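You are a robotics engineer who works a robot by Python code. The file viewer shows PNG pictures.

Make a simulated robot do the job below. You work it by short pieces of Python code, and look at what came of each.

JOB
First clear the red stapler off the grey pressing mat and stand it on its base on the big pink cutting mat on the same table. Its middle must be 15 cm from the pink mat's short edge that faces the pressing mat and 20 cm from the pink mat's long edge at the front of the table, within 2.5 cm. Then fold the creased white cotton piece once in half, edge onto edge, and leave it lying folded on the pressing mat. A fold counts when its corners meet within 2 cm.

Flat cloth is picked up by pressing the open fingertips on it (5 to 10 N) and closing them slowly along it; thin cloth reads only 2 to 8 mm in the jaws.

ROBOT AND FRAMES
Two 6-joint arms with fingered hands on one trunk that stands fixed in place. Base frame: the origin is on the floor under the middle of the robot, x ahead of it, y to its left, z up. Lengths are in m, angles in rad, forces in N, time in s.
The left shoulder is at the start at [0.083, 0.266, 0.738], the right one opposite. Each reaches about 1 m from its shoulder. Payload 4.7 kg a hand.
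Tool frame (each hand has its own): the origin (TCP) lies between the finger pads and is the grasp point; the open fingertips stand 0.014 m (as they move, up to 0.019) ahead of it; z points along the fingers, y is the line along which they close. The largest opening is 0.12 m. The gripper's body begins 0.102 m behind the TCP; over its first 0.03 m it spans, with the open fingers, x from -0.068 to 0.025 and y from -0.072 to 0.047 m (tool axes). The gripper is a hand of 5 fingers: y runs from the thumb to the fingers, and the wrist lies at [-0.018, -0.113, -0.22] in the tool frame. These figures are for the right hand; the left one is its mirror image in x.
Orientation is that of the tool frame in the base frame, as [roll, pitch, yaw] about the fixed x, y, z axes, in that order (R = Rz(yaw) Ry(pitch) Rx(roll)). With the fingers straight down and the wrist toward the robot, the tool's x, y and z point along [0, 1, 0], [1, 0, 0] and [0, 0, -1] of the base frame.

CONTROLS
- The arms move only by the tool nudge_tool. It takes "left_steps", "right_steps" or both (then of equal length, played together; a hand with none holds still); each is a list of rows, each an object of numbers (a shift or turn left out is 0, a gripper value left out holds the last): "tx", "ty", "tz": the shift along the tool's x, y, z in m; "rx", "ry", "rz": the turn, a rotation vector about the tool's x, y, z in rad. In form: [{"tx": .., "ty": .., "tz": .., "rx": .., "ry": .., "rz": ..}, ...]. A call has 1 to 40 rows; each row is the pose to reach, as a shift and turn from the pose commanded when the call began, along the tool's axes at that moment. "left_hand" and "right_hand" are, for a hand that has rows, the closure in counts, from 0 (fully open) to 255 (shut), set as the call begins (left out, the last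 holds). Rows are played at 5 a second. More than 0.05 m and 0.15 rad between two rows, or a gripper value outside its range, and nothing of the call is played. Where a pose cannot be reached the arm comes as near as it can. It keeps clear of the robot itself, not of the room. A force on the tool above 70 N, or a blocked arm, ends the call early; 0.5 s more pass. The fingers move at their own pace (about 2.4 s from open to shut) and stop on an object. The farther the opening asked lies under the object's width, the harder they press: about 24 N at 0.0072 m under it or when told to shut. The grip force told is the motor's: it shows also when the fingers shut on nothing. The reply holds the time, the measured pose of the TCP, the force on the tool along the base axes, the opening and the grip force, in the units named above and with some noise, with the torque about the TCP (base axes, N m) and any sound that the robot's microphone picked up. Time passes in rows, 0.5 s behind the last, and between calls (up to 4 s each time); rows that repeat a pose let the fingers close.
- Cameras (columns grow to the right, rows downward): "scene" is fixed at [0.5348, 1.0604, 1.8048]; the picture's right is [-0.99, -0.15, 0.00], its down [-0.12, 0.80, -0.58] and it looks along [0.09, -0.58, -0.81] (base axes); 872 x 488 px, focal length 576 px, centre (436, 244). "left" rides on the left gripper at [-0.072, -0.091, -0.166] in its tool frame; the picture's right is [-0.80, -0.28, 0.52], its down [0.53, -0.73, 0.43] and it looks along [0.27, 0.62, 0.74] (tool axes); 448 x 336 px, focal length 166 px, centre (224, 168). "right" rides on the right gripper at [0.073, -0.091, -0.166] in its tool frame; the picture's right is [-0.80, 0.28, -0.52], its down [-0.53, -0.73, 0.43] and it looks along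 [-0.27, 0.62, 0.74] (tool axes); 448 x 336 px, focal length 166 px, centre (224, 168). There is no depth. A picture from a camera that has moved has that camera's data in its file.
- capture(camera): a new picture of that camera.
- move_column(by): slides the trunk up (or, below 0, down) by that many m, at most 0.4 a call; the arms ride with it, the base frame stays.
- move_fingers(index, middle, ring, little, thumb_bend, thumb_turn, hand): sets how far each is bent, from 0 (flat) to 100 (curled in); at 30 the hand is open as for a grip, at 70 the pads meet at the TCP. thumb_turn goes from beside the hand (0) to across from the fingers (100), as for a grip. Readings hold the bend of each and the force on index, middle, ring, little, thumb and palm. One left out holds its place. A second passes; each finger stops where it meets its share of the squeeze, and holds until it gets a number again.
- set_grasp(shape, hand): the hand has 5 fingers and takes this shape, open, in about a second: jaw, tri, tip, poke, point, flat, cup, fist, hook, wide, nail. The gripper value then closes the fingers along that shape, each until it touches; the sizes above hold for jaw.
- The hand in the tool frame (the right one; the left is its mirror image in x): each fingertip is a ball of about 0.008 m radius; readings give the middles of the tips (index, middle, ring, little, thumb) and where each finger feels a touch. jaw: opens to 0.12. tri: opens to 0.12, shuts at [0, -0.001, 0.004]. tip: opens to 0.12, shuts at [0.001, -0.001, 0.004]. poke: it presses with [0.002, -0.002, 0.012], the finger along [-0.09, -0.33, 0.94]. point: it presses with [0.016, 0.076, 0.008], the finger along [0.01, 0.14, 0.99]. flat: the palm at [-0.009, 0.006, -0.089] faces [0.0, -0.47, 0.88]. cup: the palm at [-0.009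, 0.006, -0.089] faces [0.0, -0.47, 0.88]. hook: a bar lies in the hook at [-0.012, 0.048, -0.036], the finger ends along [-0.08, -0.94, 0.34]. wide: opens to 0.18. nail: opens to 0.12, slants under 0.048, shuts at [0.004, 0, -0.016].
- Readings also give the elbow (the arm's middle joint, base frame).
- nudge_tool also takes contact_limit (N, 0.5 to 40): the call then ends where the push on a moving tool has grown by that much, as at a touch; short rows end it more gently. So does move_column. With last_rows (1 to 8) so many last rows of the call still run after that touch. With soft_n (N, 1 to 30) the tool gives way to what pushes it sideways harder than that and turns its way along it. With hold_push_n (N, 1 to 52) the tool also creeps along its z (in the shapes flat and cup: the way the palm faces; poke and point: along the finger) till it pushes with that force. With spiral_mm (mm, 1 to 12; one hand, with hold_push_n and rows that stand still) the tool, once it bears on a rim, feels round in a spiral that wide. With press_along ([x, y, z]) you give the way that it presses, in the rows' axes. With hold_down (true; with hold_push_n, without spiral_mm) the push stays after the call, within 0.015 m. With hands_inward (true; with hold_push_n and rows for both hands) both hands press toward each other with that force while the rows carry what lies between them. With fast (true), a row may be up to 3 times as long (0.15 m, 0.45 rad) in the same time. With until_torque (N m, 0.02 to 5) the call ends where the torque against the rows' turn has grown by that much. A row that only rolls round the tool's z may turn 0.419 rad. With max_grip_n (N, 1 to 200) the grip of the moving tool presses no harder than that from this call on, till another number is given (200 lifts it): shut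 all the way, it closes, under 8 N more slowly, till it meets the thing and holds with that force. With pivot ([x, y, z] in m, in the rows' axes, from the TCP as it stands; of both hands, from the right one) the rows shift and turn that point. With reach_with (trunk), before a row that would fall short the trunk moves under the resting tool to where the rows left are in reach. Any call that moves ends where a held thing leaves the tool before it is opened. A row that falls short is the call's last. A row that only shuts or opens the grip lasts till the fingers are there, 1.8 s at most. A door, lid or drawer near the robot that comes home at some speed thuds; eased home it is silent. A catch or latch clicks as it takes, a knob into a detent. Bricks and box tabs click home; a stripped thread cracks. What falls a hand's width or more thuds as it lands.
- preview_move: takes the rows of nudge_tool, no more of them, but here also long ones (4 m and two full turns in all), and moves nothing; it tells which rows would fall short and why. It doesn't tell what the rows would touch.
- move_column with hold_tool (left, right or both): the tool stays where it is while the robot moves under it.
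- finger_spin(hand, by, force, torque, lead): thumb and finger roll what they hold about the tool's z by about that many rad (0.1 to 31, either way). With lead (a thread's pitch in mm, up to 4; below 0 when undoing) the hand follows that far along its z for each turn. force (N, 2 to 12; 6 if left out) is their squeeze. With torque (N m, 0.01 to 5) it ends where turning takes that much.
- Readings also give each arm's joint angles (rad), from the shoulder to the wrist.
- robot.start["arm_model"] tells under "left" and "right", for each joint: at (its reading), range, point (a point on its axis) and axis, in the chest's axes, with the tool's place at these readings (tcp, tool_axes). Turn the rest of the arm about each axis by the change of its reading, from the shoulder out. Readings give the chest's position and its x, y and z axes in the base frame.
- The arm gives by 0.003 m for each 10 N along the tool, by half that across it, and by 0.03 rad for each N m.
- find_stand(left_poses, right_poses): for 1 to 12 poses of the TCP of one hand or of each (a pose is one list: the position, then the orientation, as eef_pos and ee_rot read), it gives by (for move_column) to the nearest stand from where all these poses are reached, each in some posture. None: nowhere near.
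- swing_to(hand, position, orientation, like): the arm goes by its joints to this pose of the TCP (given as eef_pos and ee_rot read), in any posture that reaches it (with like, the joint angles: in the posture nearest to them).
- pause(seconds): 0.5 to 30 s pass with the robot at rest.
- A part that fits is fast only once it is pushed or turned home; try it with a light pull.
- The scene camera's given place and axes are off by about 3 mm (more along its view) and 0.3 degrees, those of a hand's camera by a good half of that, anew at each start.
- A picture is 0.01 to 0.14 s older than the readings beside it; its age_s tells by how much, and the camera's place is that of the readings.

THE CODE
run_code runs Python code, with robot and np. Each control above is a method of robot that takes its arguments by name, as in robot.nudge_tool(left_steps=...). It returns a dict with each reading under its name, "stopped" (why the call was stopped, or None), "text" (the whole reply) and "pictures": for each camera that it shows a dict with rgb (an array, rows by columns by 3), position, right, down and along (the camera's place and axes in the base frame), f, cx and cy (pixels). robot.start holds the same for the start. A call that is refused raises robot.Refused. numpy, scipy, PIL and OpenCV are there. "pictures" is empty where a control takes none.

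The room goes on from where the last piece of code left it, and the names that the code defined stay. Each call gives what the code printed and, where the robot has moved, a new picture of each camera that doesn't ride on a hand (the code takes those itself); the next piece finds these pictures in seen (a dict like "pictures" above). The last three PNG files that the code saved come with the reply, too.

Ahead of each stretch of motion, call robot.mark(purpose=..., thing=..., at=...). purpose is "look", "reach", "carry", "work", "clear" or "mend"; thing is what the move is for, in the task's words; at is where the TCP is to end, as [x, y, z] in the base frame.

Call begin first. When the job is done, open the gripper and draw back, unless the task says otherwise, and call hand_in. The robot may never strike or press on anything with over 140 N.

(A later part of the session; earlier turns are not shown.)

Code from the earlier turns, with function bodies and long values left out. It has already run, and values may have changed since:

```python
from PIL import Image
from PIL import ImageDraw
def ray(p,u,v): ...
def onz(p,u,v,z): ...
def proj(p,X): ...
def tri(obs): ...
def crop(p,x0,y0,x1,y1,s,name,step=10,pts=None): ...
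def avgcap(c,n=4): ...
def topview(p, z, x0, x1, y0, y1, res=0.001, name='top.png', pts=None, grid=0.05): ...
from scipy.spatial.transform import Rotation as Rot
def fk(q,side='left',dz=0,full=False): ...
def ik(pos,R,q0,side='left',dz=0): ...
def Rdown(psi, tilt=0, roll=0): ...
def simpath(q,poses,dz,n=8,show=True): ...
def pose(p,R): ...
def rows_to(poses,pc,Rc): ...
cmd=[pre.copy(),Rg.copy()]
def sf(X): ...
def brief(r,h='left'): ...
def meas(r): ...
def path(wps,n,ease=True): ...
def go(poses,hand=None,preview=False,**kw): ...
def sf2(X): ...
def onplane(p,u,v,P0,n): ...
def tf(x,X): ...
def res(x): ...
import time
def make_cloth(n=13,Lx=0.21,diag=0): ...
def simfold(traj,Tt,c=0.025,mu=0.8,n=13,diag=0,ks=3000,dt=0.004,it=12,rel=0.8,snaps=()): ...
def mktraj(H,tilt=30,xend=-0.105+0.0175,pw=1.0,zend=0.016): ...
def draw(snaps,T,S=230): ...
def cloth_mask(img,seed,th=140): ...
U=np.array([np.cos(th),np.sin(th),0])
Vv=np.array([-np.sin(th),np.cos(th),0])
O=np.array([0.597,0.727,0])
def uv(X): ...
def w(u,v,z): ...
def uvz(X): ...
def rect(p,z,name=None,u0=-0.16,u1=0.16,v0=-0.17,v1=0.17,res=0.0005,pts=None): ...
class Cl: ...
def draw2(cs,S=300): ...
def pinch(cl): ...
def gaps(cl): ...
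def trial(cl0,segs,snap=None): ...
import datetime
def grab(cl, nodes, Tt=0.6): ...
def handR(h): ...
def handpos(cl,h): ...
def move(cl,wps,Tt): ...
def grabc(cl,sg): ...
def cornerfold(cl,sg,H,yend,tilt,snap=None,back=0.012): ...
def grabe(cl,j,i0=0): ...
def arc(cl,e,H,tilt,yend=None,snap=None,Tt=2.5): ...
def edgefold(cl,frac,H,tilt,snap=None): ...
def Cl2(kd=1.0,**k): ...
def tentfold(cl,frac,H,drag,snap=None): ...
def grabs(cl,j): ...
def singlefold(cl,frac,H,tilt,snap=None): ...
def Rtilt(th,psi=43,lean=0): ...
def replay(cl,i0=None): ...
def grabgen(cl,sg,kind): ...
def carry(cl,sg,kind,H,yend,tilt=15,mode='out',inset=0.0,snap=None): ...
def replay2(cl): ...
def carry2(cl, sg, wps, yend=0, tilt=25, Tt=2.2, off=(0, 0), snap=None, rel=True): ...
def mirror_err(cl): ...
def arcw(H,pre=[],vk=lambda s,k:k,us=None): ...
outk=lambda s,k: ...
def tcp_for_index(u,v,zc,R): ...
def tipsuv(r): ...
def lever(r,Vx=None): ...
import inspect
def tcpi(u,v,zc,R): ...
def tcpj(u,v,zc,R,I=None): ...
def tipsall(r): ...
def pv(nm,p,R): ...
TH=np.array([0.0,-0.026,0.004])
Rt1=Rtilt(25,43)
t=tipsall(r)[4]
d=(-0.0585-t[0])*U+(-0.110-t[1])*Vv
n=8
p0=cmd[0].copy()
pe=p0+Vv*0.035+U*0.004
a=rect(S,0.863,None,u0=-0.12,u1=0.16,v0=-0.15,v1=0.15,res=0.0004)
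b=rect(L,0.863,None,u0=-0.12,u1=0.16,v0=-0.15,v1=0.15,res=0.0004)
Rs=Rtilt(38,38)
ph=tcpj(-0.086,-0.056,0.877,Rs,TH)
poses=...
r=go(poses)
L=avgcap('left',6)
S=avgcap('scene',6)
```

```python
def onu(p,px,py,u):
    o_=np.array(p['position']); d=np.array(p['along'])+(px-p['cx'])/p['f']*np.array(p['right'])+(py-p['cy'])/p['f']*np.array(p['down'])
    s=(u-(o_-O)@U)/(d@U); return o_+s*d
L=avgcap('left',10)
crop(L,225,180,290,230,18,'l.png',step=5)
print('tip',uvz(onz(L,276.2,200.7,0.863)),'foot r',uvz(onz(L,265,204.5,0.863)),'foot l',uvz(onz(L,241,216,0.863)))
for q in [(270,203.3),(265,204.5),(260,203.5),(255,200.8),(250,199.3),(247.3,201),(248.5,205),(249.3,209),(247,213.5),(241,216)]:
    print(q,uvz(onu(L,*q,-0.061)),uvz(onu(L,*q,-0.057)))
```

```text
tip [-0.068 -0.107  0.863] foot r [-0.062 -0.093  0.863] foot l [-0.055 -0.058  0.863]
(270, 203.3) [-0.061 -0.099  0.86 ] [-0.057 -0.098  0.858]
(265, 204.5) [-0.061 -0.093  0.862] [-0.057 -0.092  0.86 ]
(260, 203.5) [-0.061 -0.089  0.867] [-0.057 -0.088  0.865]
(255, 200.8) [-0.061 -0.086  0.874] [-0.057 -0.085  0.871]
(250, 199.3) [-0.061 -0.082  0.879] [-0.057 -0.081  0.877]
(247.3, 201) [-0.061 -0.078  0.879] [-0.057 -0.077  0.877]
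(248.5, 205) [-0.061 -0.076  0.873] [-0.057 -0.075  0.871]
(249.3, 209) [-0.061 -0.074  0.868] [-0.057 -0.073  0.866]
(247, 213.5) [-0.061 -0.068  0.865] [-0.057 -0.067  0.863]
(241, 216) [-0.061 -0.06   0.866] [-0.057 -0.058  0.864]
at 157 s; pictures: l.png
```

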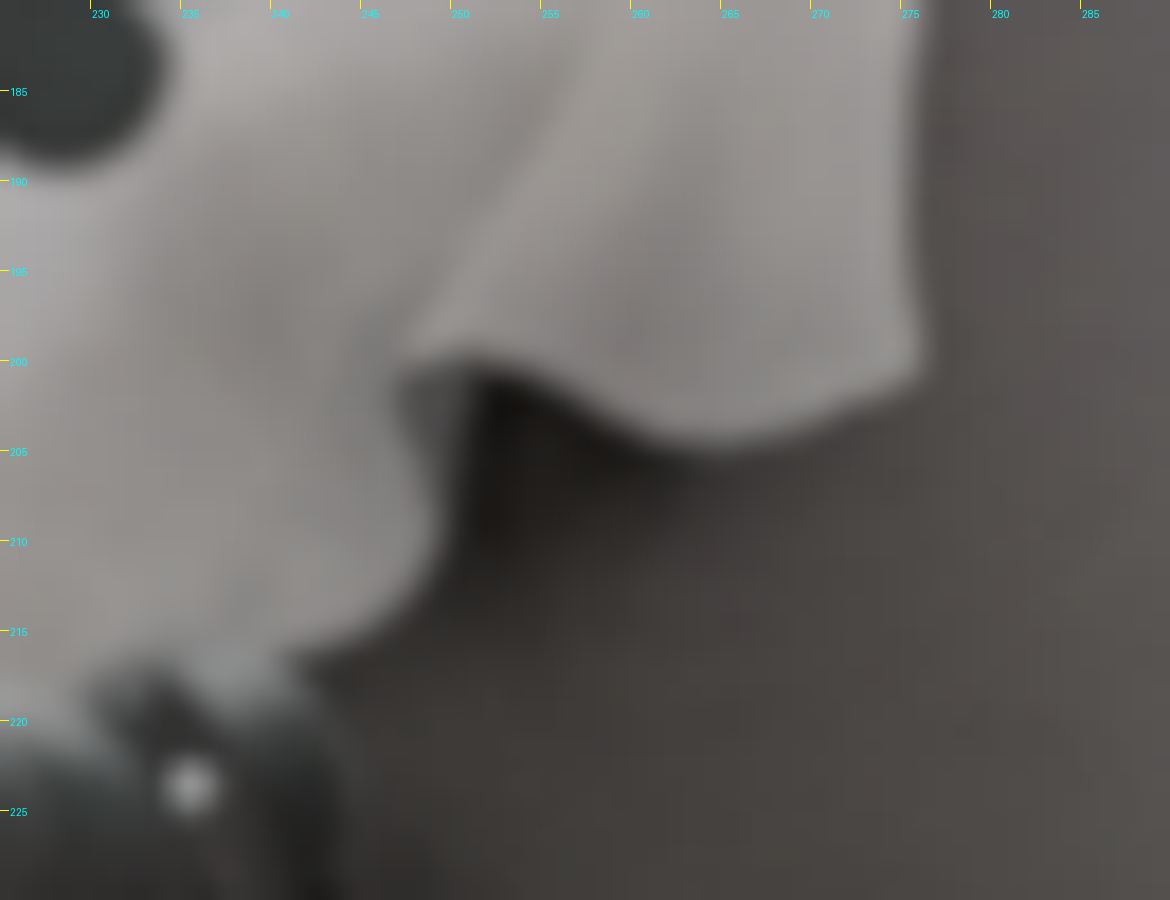

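```python
Rs=Rtilt(36,40)
robot.mark(purpose='mend',thing='white cotton piece (raise the arch higher)',at=[float(x) for x in tcpj(-0.040,-0.070,0.873,Rtilt(36,28),TH)])
poses=path([(tcpj(-0.083,-0.085,0.881,Rs,TH),Rs),(tcpj(-0.070,-0.100,0.884,Rs,TH),Rs),(tcpj(-0.060,-0.101,0.881,Rs,TH),Rs)],8)
r=go(poses)
t=tipsall(r)[4]; print(t); p0=cmd[0].copy(); d=(-0.0595-t[0])*U+(-0.101-t[1])*Vv
n=6
r=go([(p0+d*min(1,(i+1)/3)+np.array([0,0,(0.868-t[2])*(i+1)/n]),Rs) for i in range(n)],contact_limit=3)
print(r['stopped'],tipsall(r),r['left_ft_force'])
L=avgcap('left',3); crop(L,170,150,290,270,8,'l0.png')
t=tipsall(r)[4]; TH2=np.array(r['left_fingertips'][4])
p0=cmd[0].copy(); Ra=Rtilt(36,34); Rb=Rtilt(36,28)
r=go([(p0,Rs)]*2+path([(tcpj(t[0]+0.008,t[1]+0.016,t[2],Ra,TH2),Ra),(tcpj(t[0]+0.019,t[1]+0.031,t[2],Rb,TH2),Rb)],9),hold_push_n=4)
print(tipsall(r),r['left_ft_force'],r['stopped'])
L=avgcap('left',4); S=avgcap('scene',4)
crop(L,170,150,290,270,8,'l.png')
crop(S,370,320,480,420,10,'s.png')
```

```text
[-0.059 -0.099  0.879]
stopped in row 6 (left hand): the force on the tool changed by as much as was asked; the commanded pose now lies on the row's line, as far along as the tool got [[-0.019 -0.111  0.901]
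 [-0.018 -0.091  0.901]
 [-0.019 -0.071  0.907]
 [-0.024 -0.053  0.919]
 [-0.059 -0.102  0.872]] [-0.2, 1.4, 2.2]
[[-0.004 -0.088  0.902]
 [ 0.001 -0.068  0.902]
 [ 0.004 -0.049  0.908]
 [ 0.003 -0.03   0.92 ]
 [-0.043 -0.068  0.872]] [-0.2, -0.9, 2.3] None
at 164 s; pictures: scene, l0.png, l.png, s.png
```

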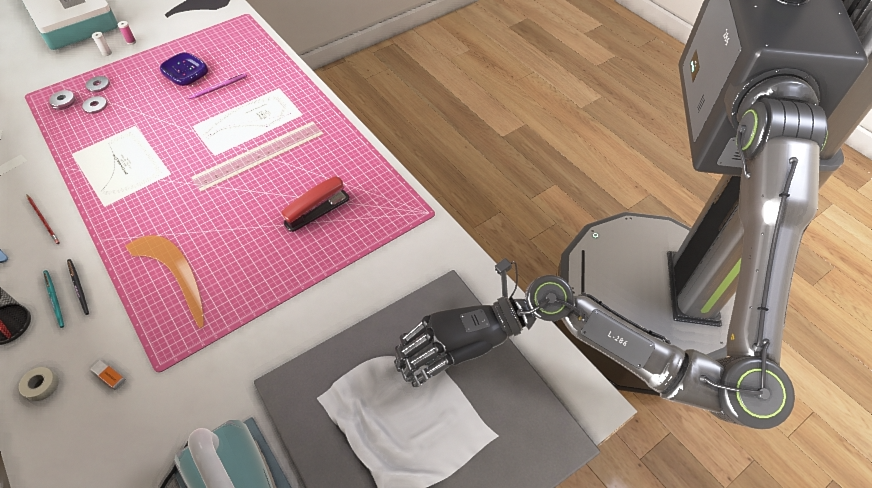

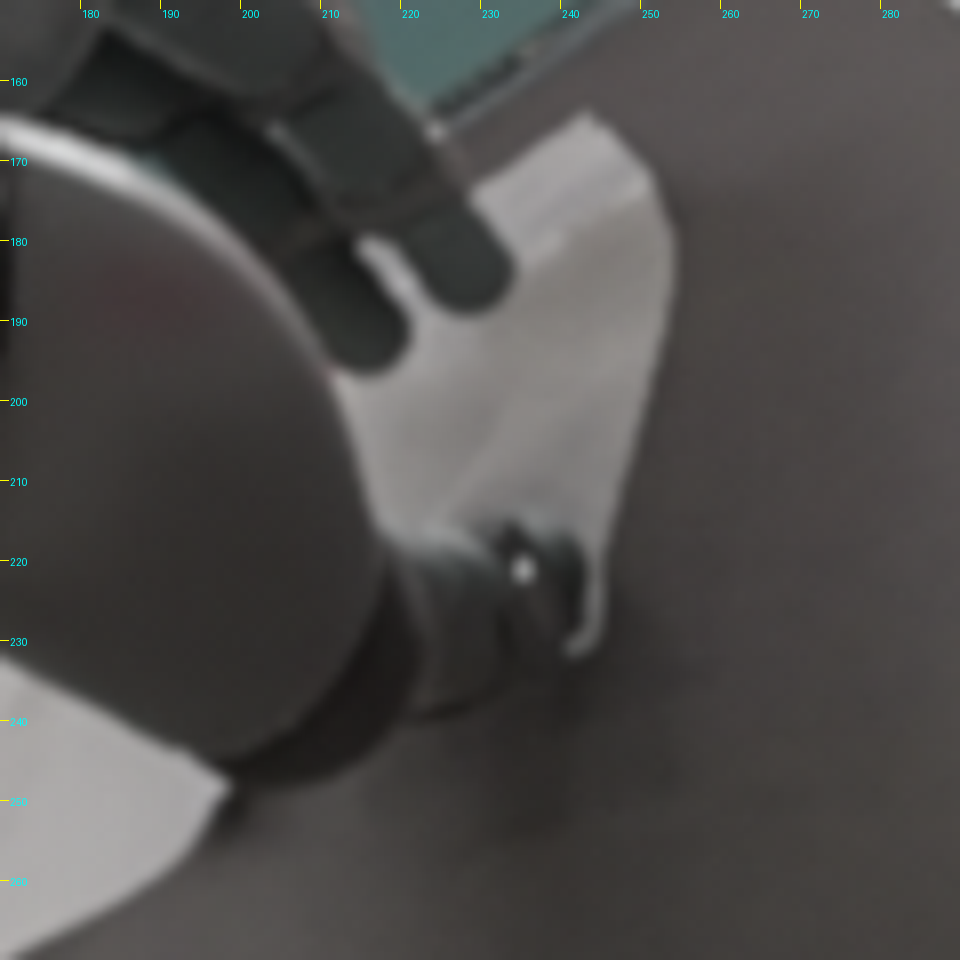

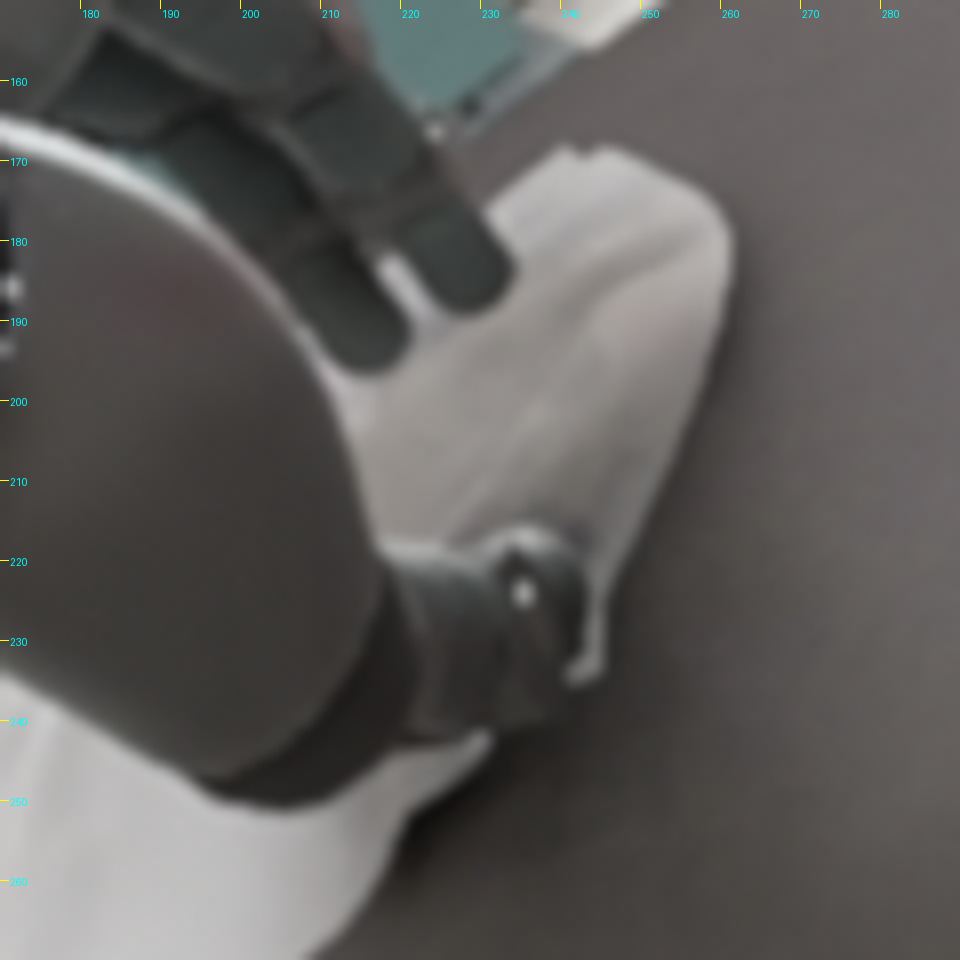

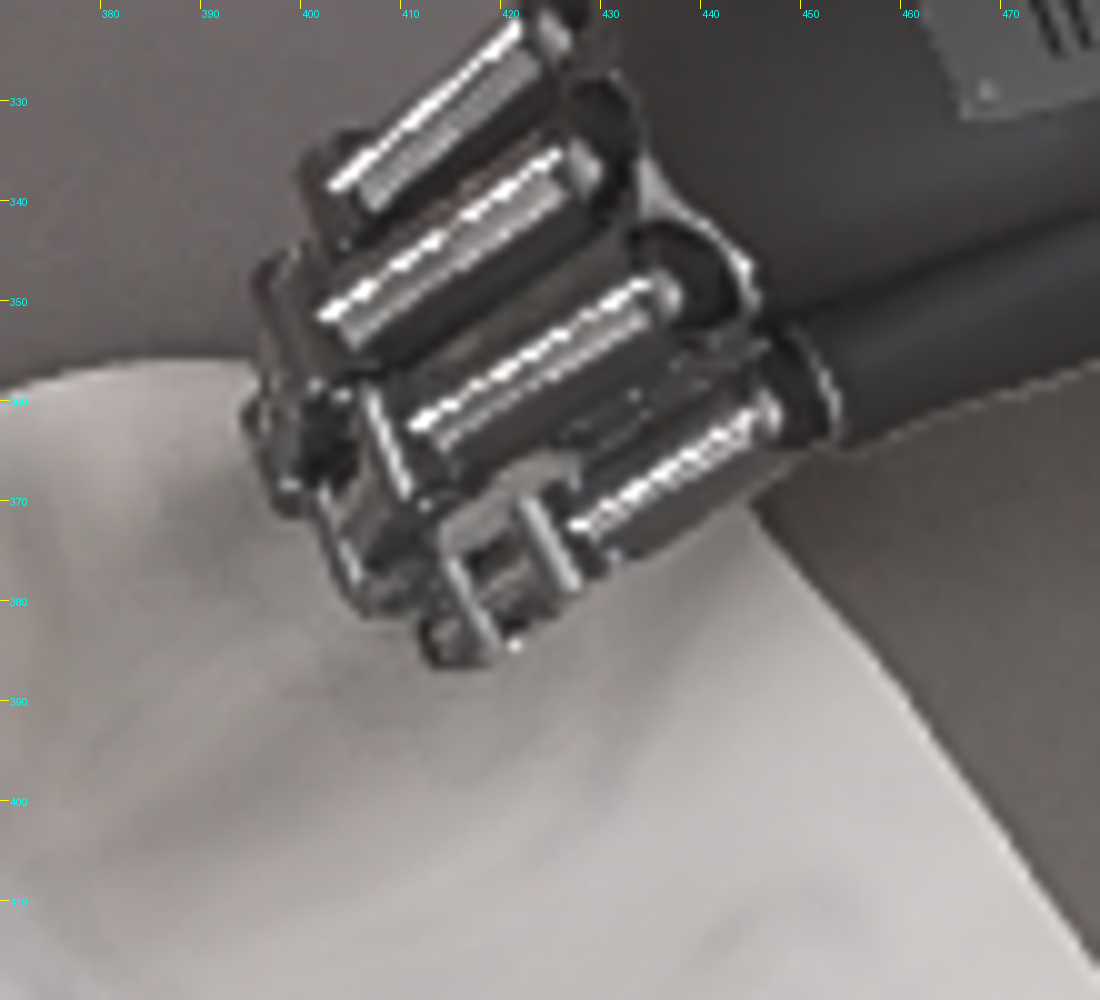

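```python
Rb=Rtilt(36,28)
robot.mark(purpose='reach',thing='white cotton piece (thumb under the near edge at the right corner)',at=[float(x) for x in tcpj(-0.035,-0.06,0.877,Rb,TH)])
poses=path([(tcpj(-0.044,-0.069,0.881,Rb,TH),Rb),(tcpj(-0.064,-0.068,0.885,Rb,TH),Rb),(tcpj(-0.080,-0.058,0.881,Rb,TH),Rb),(tcpj(-0.083,-0.048,0.878,Rb,TH),Rb)],9)
r=go(poses)
print(tipsall(r),r['left_ft_force'],r['stopped'])
L=avgcap('left',8); S=avgcap('scene',6)
crop(L,200,165,290,245,13,'l.png',step=5)
crop(S,370,320,480,420,10,'s.png')
```

```text
[[-0.043 -0.066  0.908]
 [-0.038 -0.047  0.908]
 [-0.035 -0.027  0.914]
 [-0.036 -0.008  0.926]
 [-0.082 -0.048  0.878]] [-0.5, 0.3, -0.7] None
at 166 s; pictures: scene, l.png, s.png
```

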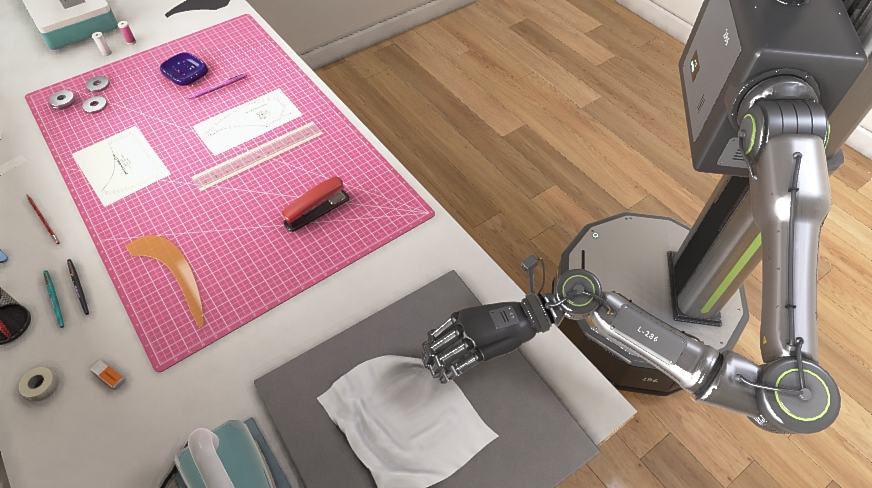

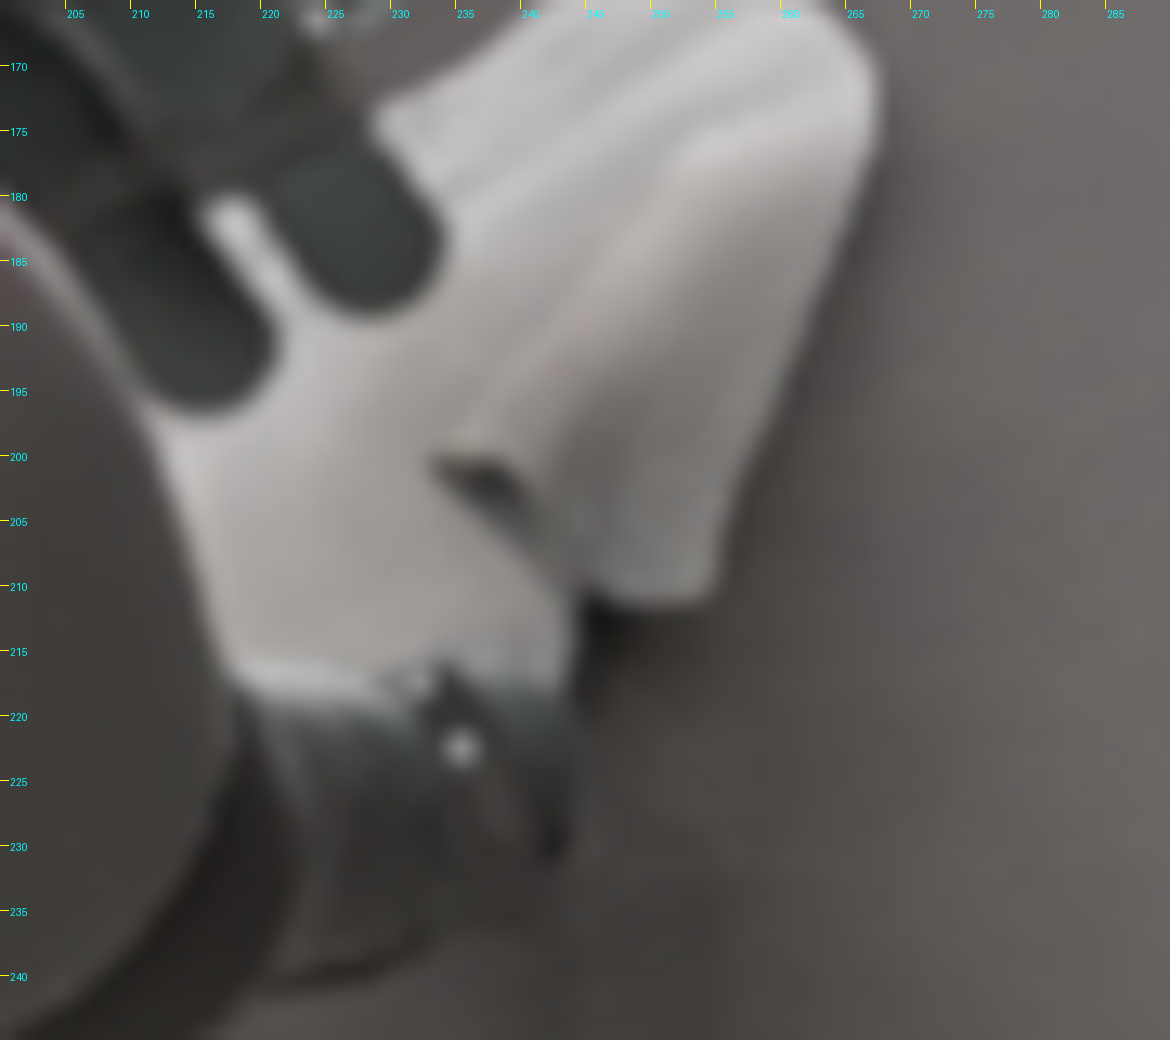

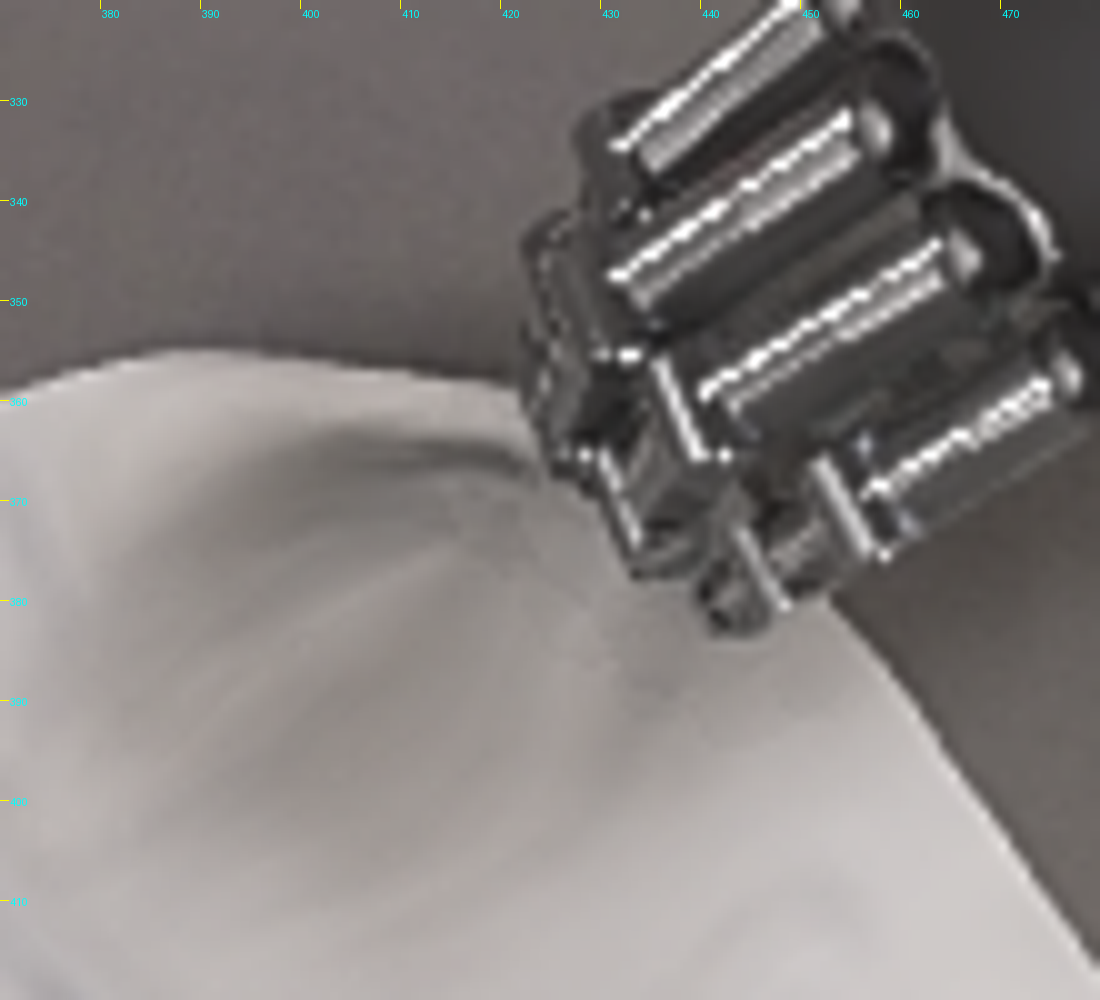

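```python
print('tip',uvz(onz(L,254.8,211,0.863)),'foot r',uvz(onz(L,248,211.3,0.863)),'foot l',uvz(onz(L,243,218,0.863)))
for q in [(245,210),(242,205),(240,201.5),(237.5,200),(233,200.5),(237,204.5),(241,208.5),(244,212),(243.5,217)]:
    print(q,uvz(onu(L,*q,-0.061)),uvz(onu(L,*q,-0.055)))
a=rect(S,0.863,None,u0=-0.12,u1=0.16,v0=-0.15,v1=0.15,res=0.0004)
b=rect(L,0.863,None,u0=-0.12,u1=0.16,v0=-0.15,v1=0.15,res=0.0004)
Image.fromarray(np.hstack([a,b])).save('r.png')
```

```text
tip [-0.055 -0.073  0.863] foot r [-0.046 -0.066  0.863] foot l [-0.052 -0.056  0.863]
(245, 210) [-0.061 -0.065  0.875] [-0.055 -0.064  0.872]
(242, 205) [-0.061 -0.065  0.883] [-0.055 -0.065  0.88 ]
(240, 201.5) [-0.061 -0.066  0.888] [-0.055 -0.066  0.886]
(237.5, 200) [-0.061 -0.065  0.892] [-0.055 -0.064  0.889]
(233, 200.5) [-0.061 -0.06   0.895] [-0.055 -0.06   0.892]
(237, 204.5) [-0.061 -0.061  0.888] [-0.055 -0.061  0.885]
(241, 208.5) [-0.061 -0.062  0.88 ] [-0.055 -0.061  0.877]
(244, 212) [-0.061 -0.062  0.874] [-0.055 -0.062  0.871]
(243.5, 217) [-0.061 -0.058  0.869] [-0.055 -0.057  0.866]
at 166 s; pictures: r.png
```

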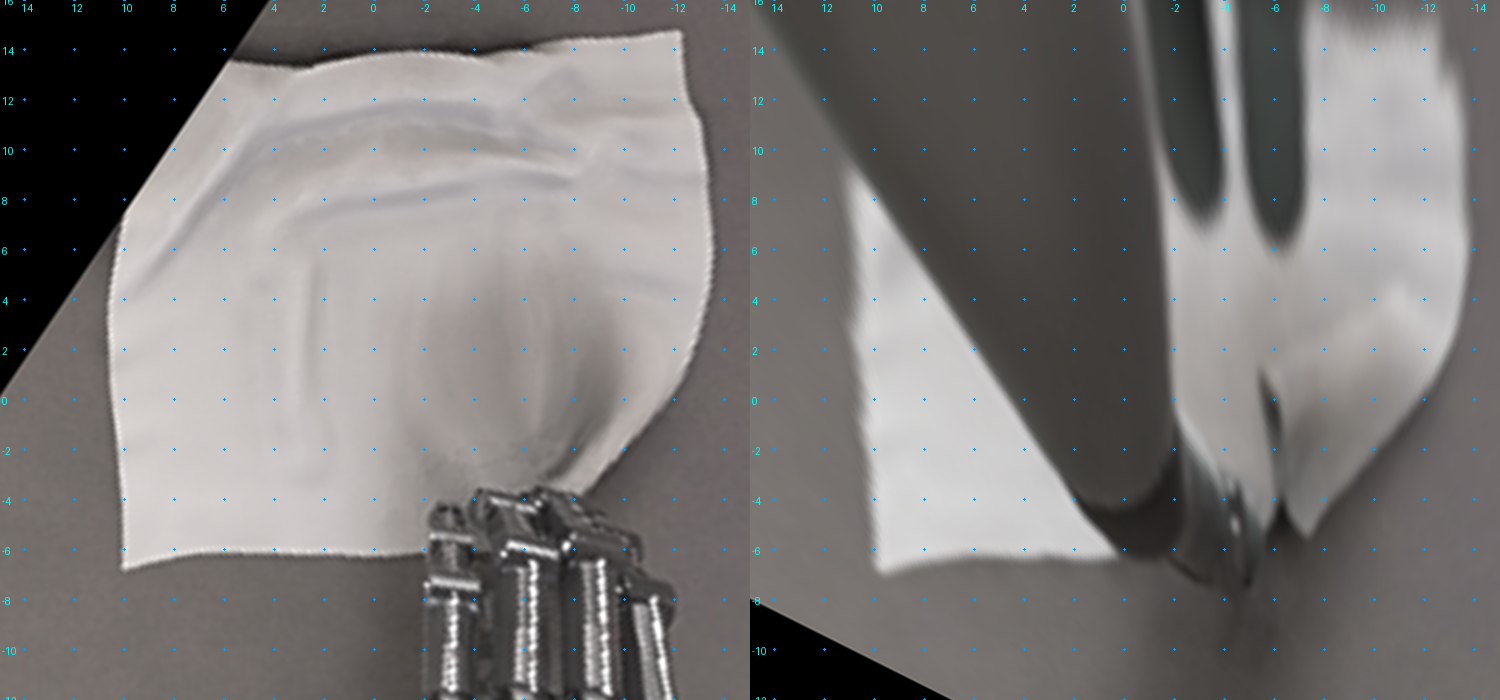

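```python
for ps in (-50,-35,-20,-5,85,100,115,130):
    for th,ln in ((0,0),(20,0),(0,25),(0,-25)):
        R_=Rtilt(th,ps,ln)
        t=robot.preview_move(left_steps=rows_to([(w(-0.05,-0.062,0.885),R_)],cmd[0],cmd[1]))['text'].split('left fingertips')[0]
        print(ps,th,ln,'OK' if 'every row' in t else t[27:130].replace('\n',' '))
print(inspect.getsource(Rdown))
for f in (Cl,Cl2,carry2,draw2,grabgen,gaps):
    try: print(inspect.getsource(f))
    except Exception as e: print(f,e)
print(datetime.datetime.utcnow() if hasattr(datetime,'datetime') else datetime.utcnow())
```

```text
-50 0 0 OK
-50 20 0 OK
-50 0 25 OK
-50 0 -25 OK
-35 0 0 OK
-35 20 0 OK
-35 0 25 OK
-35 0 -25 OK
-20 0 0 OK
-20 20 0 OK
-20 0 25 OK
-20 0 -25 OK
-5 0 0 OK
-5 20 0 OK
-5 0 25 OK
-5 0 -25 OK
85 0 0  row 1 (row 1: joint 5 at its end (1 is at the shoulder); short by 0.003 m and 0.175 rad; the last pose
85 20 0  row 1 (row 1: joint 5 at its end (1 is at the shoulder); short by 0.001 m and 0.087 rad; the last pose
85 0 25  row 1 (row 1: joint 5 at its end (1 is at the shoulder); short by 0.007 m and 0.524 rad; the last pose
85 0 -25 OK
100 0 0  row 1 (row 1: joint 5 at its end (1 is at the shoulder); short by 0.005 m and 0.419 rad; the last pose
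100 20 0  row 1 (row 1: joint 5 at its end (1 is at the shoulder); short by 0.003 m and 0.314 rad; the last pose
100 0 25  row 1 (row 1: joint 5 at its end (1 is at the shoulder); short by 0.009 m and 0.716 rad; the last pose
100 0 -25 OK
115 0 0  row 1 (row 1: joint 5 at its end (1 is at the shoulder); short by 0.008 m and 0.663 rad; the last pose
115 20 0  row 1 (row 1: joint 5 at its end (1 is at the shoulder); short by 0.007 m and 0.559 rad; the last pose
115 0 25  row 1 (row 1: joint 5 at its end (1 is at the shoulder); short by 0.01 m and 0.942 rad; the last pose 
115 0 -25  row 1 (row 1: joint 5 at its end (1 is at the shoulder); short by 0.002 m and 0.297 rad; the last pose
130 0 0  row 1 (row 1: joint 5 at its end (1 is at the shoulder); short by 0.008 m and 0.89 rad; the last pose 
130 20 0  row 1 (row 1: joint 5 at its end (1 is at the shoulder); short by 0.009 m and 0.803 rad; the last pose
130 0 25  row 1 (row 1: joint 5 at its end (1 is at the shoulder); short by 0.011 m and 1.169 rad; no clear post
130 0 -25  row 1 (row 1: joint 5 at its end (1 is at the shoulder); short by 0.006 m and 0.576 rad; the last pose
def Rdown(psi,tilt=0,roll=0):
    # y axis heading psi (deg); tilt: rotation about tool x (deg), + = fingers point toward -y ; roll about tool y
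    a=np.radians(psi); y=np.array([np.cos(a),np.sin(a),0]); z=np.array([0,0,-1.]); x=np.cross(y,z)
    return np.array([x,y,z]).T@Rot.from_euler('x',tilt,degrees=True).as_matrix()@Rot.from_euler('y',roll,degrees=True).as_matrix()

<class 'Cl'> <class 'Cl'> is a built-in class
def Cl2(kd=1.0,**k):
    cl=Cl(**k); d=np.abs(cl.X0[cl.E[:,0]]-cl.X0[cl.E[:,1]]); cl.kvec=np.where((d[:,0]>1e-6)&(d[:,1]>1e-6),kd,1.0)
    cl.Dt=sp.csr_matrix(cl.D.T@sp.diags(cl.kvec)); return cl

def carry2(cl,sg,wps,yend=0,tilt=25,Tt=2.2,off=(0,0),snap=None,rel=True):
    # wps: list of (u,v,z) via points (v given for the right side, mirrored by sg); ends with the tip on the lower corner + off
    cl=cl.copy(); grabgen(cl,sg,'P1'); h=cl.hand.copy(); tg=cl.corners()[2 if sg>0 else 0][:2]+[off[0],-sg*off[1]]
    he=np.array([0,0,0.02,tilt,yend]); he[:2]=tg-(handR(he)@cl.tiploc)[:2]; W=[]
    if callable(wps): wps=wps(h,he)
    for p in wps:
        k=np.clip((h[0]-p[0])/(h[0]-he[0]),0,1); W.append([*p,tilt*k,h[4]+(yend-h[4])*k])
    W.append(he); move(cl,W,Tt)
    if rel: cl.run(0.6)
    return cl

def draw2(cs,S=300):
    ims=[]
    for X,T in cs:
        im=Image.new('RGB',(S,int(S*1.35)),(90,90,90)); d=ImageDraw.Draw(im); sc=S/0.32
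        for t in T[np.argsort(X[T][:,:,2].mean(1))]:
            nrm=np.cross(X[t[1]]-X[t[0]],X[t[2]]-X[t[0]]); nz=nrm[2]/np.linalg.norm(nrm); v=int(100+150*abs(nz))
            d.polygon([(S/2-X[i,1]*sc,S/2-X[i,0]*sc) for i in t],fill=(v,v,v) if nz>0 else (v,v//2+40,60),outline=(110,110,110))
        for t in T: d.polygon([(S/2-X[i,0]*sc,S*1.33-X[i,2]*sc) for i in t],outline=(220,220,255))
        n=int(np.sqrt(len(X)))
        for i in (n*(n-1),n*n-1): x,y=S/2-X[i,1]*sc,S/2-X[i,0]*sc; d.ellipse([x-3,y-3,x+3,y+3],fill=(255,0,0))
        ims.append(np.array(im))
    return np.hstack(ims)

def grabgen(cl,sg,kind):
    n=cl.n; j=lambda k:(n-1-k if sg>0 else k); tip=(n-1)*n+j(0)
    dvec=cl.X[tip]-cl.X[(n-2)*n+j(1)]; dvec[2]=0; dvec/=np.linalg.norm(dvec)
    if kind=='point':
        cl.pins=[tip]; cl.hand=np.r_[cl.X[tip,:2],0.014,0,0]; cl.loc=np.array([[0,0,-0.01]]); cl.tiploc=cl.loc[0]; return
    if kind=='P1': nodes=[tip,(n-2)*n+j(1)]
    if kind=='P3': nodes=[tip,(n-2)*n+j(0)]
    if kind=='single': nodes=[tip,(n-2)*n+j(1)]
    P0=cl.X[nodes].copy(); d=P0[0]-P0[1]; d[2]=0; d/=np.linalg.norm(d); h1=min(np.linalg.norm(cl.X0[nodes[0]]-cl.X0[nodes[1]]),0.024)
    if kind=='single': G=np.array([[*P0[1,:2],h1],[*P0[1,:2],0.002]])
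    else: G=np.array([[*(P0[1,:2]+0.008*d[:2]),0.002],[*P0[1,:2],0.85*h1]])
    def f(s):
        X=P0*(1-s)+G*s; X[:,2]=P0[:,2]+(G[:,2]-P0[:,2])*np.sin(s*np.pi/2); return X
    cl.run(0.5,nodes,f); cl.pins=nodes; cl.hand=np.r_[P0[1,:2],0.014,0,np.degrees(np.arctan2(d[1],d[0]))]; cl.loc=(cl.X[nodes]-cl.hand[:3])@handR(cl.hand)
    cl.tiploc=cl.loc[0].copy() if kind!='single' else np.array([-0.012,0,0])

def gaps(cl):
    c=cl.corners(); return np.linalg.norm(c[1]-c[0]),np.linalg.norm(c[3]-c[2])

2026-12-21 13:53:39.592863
at 166 s; pictures: scene
```

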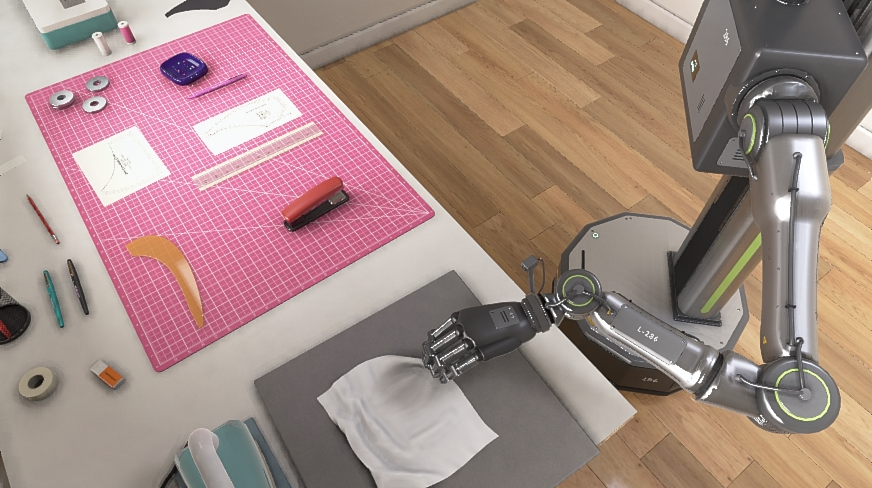

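```python
import subprocess,shutil,os
print(shutil.which('gcc'),shutil.which('cc'),shutil.which('g++'),os.cpu_count())
for m in ('numba','mujoco','torch','jax','cffi'):
    try: __import__(m); print(m,'yes')
    except Exception as e: print(m,'no')
```

```text
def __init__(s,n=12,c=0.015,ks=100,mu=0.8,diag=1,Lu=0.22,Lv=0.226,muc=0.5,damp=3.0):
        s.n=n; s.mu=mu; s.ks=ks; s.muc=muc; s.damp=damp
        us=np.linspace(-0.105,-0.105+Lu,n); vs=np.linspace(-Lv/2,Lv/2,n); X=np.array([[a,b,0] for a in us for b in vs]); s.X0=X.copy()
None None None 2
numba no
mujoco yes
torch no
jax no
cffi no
at 166 s; pictures: none, as the robot has not moved
```

```python
t0=time.time()
cl=Cl2(kd=0.3,n=21,c=0.0065,ks=25,mu=0.5,muc=0.5,diag=2)
print(cl.dt)
n=cl.n; I=lambda i,j:i*n+j
cl.X[I(0,3),2]+=0.002; cl.X[I(0,4),2]+=0.002; cl.X[I(1,3),2]+=0.001
nodes=[I(0,0),I(1,0)]; P0=cl.X[nodes].copy()
def rotz(a): a=np.radians(a); return np.array([[np.cos(a),-np.sin(a),0],[np.sin(a),np.cos(a),0],[0,0,1]])
f=lambda s:(P0-P0[0])@rotz(-35*s).T+P0[0]+np.array([0.012*s*s,0.046*s,0])
cl.run(0.8,nodes,f); cl.run(0.4)
print(time.time()-t0); print(np.round(cl.X[[I(0,j) for j in range(11)]],3))
pleat=cl.copy()
Image.fromarray(draw2([(cl.X,cl.T)],600)).save('d.png')
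```

```text
0.0008777096503168139
1.7708301544189453
[[-0.09  -0.07   0.   ]
 [-0.081 -0.063  0.   ]
 [-0.089 -0.071  0.003]
 [-0.097 -0.078  0.007]
 [-0.099 -0.067  0.004]
 [-0.104 -0.057  0.003]
 [-0.104 -0.046 -0.   ]
 [-0.105 -0.034 -0.   ]
 [-0.105 -0.023  0.   ]
 [-0.105 -0.012  0.   ]
 [-0.105 -0.     0.   ]]
at 166 s; pictures: d.png
```

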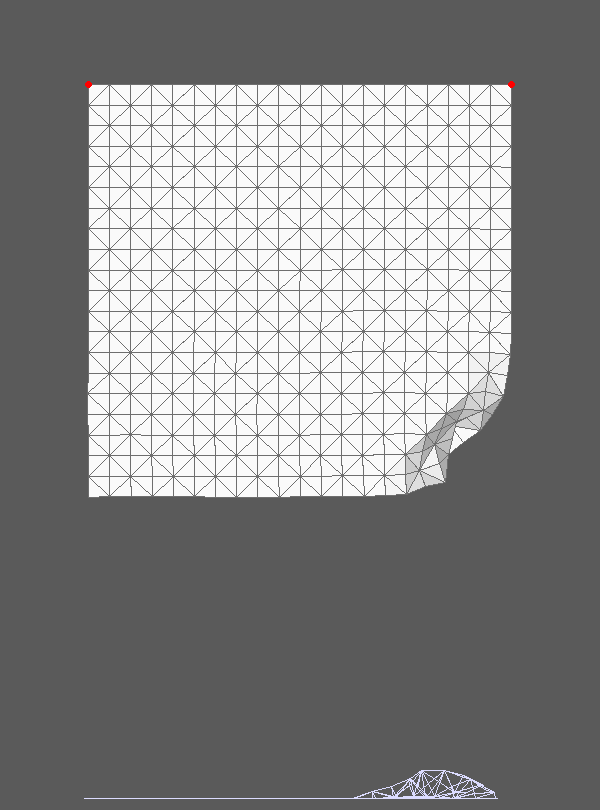

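```python
def mkfin(c=0.0065,kd=0.3,ks=25,jr=2,jl=5,rows=(0,1),hp=0.013):
    cl=Cl2(kd=kd,n=21,c=c,ks=ks,mu=0.5,muc=0.5,diag=2)
    nodes=[I(i,jr) for i in rows]+[I(i,jl) for i in rows]; P0=cl.X[nodes].copy()
    vc=cl.X0[I(0,jl),1]-0.008
    G=np.array([[cl.X0[I(i,0),0]+0.007,vc-0.002-0.002*i,hp] for i in rows]+[[cl.X0[I(i,0),0]+0.007,vc+0.002-0.002*i,hp] for i in rows])
    for j in range(jr+1,jl):
        for i in range(3): cl.X[I(i,j),2]+=0.003
    def f(s):
        X=P0*(1-s)+G*s; X[:,2]=hp*np.sin(s*np.pi/2); return X
    cl.run(0.6,nodes,f); cl.run(0.2,nodes,lambda s:G)
    cl.pins=nodes; cl.hand=np.r_[G.mean(0),0,0]; cl.loc=cl.X[nodes]-cl.hand[:3]
    return cl
def view(cl,box,S=420):
    u0,u1,v0,v1=box; sc=S/(v1-v0); im=Image.new('RGB',(S,int((u1-u0)*sc)),(90,90,90)); d=ImageDraw.Draw(im); X=cl.X;T=cl.T
    for t in T[np.argsort(X[T][:,:,2].mean(1))]:
        nrm=np.cross(X[t[1]]-X[t[0]],X[t[2]]-X[t[0]]); nz=nrm[2]/np.linalg.norm(nrm); v=int(100+150*abs(nz))
        d.polygon([((v1-X[i,1])*sc,(u1-X[i,0])*sc) for i in t],fill=(v,v,v) if nz>0 else (v,v//2+40,60),outline=(130,130,130))
    n=cl.n
    for ids,col in (([I(0,j) for j in range(n)],(0,0,255)),([I(i,0) for i in range(n)],(0,160,0))):
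        d.line([((v1-X[i,1])*sc,(u1-X[i,0])*sc) for i in ids],fill=col,width=2)
    for i,col in ((0,(255,0,255)),(n-1,(255,0,255)),(n*(n-1),(255,0,0)),(n*n-1,(255,0,0))): x,y=(v1-X[i,1])*sc,(u1-X[i,0])*sc; d.ellipse([x-4,y-4,x+4,y+4],fill=col)
    return np.array(im)
t0=time.time()
fin=mkfin()
print(np.round(fin.X[[I(0,j) for j in range(9)]],3))
box=(-0.12,0.16,-0.15,0.13)
ims=[view(fin,box)]; ims2=[view(fin,box)]
for yaw,tl in ((0,0),(90,0),(65,-45)):
    c_=fin.copy(); h=c_.hand
    move(c_,[[h[0]+0.03,h[1]-0.005,0.05,tl*0.2,yaw*0.15],[0.0,-0.085,0.07,tl*0.5,yaw*0.5],[0.08,-0.095,0.05,tl,yaw*0.9],[0.11,-0.095,0.016,tl,yaw]],2.0)
    ims.append(view(c_,box)); c_.run(0.5); ims2.append(view(c_,box)); print(yaw,tl,np.round(c_.corners(),3).tolist(),time.time()-t0)
Image.fromarray(np.vstack([np.hstack(ims),np.hstack(ims2)])).save('d.png')
```

```text
[[-0.104 -0.084  0.   ]
 [-0.101 -0.075  0.006]
 [-0.098 -0.066  0.013]
 [-0.101 -0.073  0.004]
 [-0.098 -0.062  0.002]
 [-0.098 -0.062  0.013]
 [-0.1   -0.052  0.009]
 [-0.101 -0.041  0.005]
 [-0.102 -0.029  0.003]]
0 0 [[0.124, -0.118, 0.003], [0.124, -0.114, 0.0], [-0.038, -0.011, 0.0], [0.111, 0.114, 0.0]] 4.861468553543091
90 0 [[0.108, -0.089, 0.006], [0.119, -0.113, 0.0], [-0.049, -0.009, 0.0], [0.11, 0.114, 0.0]] 8.267306327819824
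65 -45 [[0.108, -0.095, 0.006], [0.12, -0.113, 0.0], [-0.047, -0.009, 0.0], [0.111, 0.114, 0.0]] 11.697038888931274
at 166 s; pictures: d.png
```

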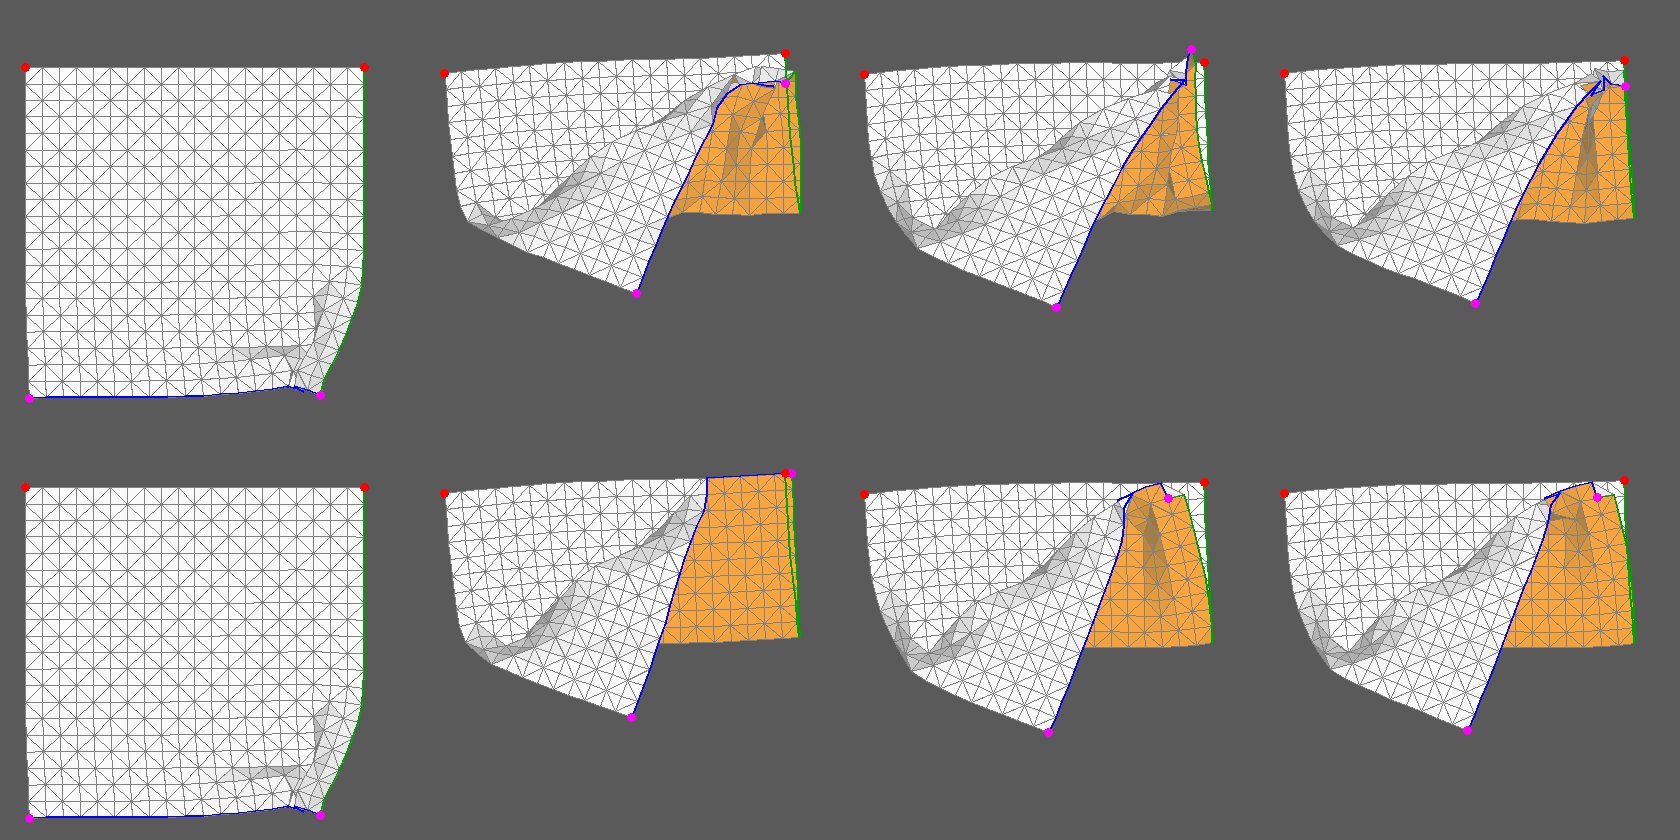

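```python
def ok(p,R_):
    t=robot.preview_move(left_steps=rows_to([(p,R_)],cmd[0],cmd[1]))['text'].split('left fingertips')[0]
    if 'every row' in t: return 'OK '
    import re; m=re.search(r'short by ([\d.]+) m',t); return '%3d'%(1000*float(m.group(1))) if m else '?? '
print(Rtilt(0,-47,25)[:,2]@U, 'z.U for lean +25 at heading -47')
for nm,p in (('c2',w(0.135,-0.10,0.885)),('c4',w(0.125,0.085,0.885))):
    print(nm)
    for th,ln in ((0,0),(0,15),(0,30),(0,-15),(20,0),(20,15),(-10,0)):
        print(' th',th,'lean',ln,[ (ps,ok(p,Rtilt(th,ps,ln))) for ps in (-47,-30,-10,10,43,70)])
```

```text
0.42261826174069944 z.U for lean +25 at heading -47
c2
 th 0 lean 0 [(-47, ' 40'), (-30, ' 26'), (-10, '  8'), (10, 'OK '), (43, 'OK '), (70, 'OK ')]
 th 0 lean 15 [(-47, ' 15'), (-30, 'OK '), (-10, 'OK '), (10, 'OK '), (43, 'OK '), (70, '  5')]
 th 0 lean 30 [(-47, 'OK '), (-30, 'OK '), (-10, 'OK '), (10, 'OK '), (43, 'OK '), (70, ' 21')]
 th 0 lean -15 [(-47, ' 60'), (-30, ' 46'), (-10, ' 30'), (10, '  7'), (43, 'OK '), (70, 'OK ')]
 th 20 lean 0 [(-47, ' 42'), (-30, ' 21'), (-10, 'OK '), (10, 'OK '), (43, 'OK '), (70, 'OK ')]
 th 20 lean 15 [(-47, ' 19'), (-30, 'OK '), (-10, 'OK '), (10, 'OK '), (43, 'OK '), (70, 'OK ')]
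 th -10 lean 0 [(-47, ' 41'), (-30, ' 30'), (-10, ' 19'), (10, '  7'), (43, 'OK '), (70, 'OK ')]
c4
 th 0 lean 0 [(-47, ' 53'), (-30, ' 37'), (-10, ' 16'), (10, 'OK '), (43, 'OK '), (70, 'OK ')]
 th 0 lean 15 [(-47, ' 27'), (-30, '  4'), (-10, 'OK '), (10, 'OK '), (43, 'OK '), (70, 'OK ')]
 th 0 lean 30 [(-47, 'OK '), (-30, 'OK '), (-10, 'OK '), (10, 'OK '), (43, 'OK '), (70, 'OK ')]
 th 0 lean -15 [(-47, ' 73'), (-30, ' 60'), (-10, ' 41'), (10, ' 17'), (43, 'OK '), (70, 'OK ')]
 th 20 lean 0 [(-47, ' 60'), (-30, ' 38'), (-10, '  3'), (10, 'OK '), (43, 'OK '), (70, 'OK ')]
 th 20 lean 15 [(-47, ' 36'), (-30, '  7'), (-10, 'OK '), (10, 'OK '), (43, 'OK '), (70, 'OK ')]
 th -10 lean 0 [(-47, ' 50'), (-30, ' 38'), (-10, ' 26'), (10, ' 10'), (43, 'OK '), (70, 'OK ')]
at 166 s; pictures: scene
```

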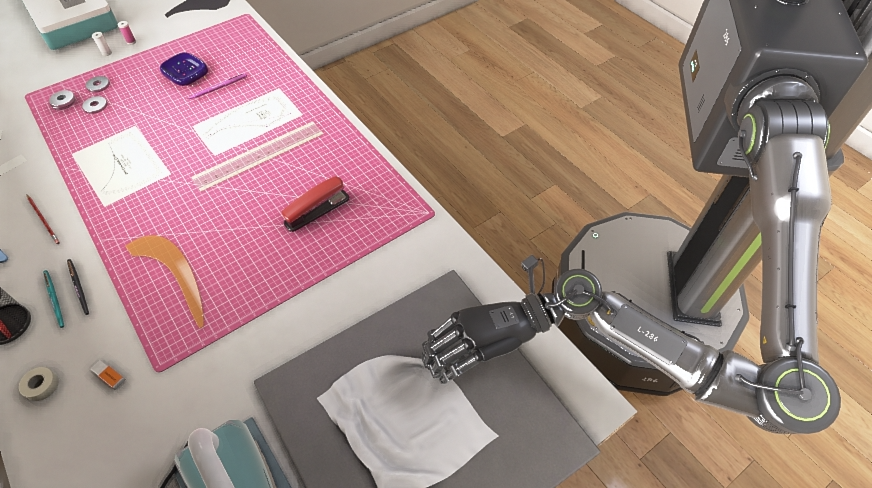

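```python
Lp=L; Sp=S
Rx=Rtilt(0,-44,35)
zx=Rx[:,2]
pg=w(-0.046,-0.062,0.876)-Rx@np.array([0,0,0.0045])
ph=pg-zx*0.052
print(uvz(pg),uvz(ph))
robot.mark(purpose='reach',thing='white cotton piece (pleat at the near right corner)',at=[float(x) for x in pg])
p0=cmd[0].copy(); R0=cmd[1].copy()
Rmid=(Rot.from_matrix(R0)*Rot.from_rotvec(0.25*(Rot.from_matrix(R0).inv()*Rot.from_matrix(Rx)).as_rotvec())).as_matrix()
poses=path([(p0+[0,0,0.02]-U*0.004,Rmid),(ph,Rx)],14)
go(poses,preview=True)
r=go(poses)
r=robot.set_grasp(shape='tip',hand='left')
print(r['stopped'],tipsall(r),uvz(meas(r)[0]))
L=avgcap('left',8); S=avgcap('scene',6)
crop(L,180,140,320,260,9,'l.png')
```

```text
[-0.049 -0.062  0.88 ] [-0.078 -0.064  0.922]
every row is in reach
left fingertips at the last pose, as now bent (base frame): [[0.6, 0.608, 0.914], [0.611, 0.619, 0.925], [0.621, 0.628, 0.94], [0.627, 0.632, 0.963], [0.567, 0.647, 0.918]]
None [[-0.074 -0.132  0.917]
 [-0.098 -0.061  0.972]
 [-0.089 -0.055  0.989]
 [-0.082 -0.053  1.002]
 [-0.08   0.003  0.918]] [-0.077 -0.064  0.921]
at 170 s; pictures: scene, l.png
```

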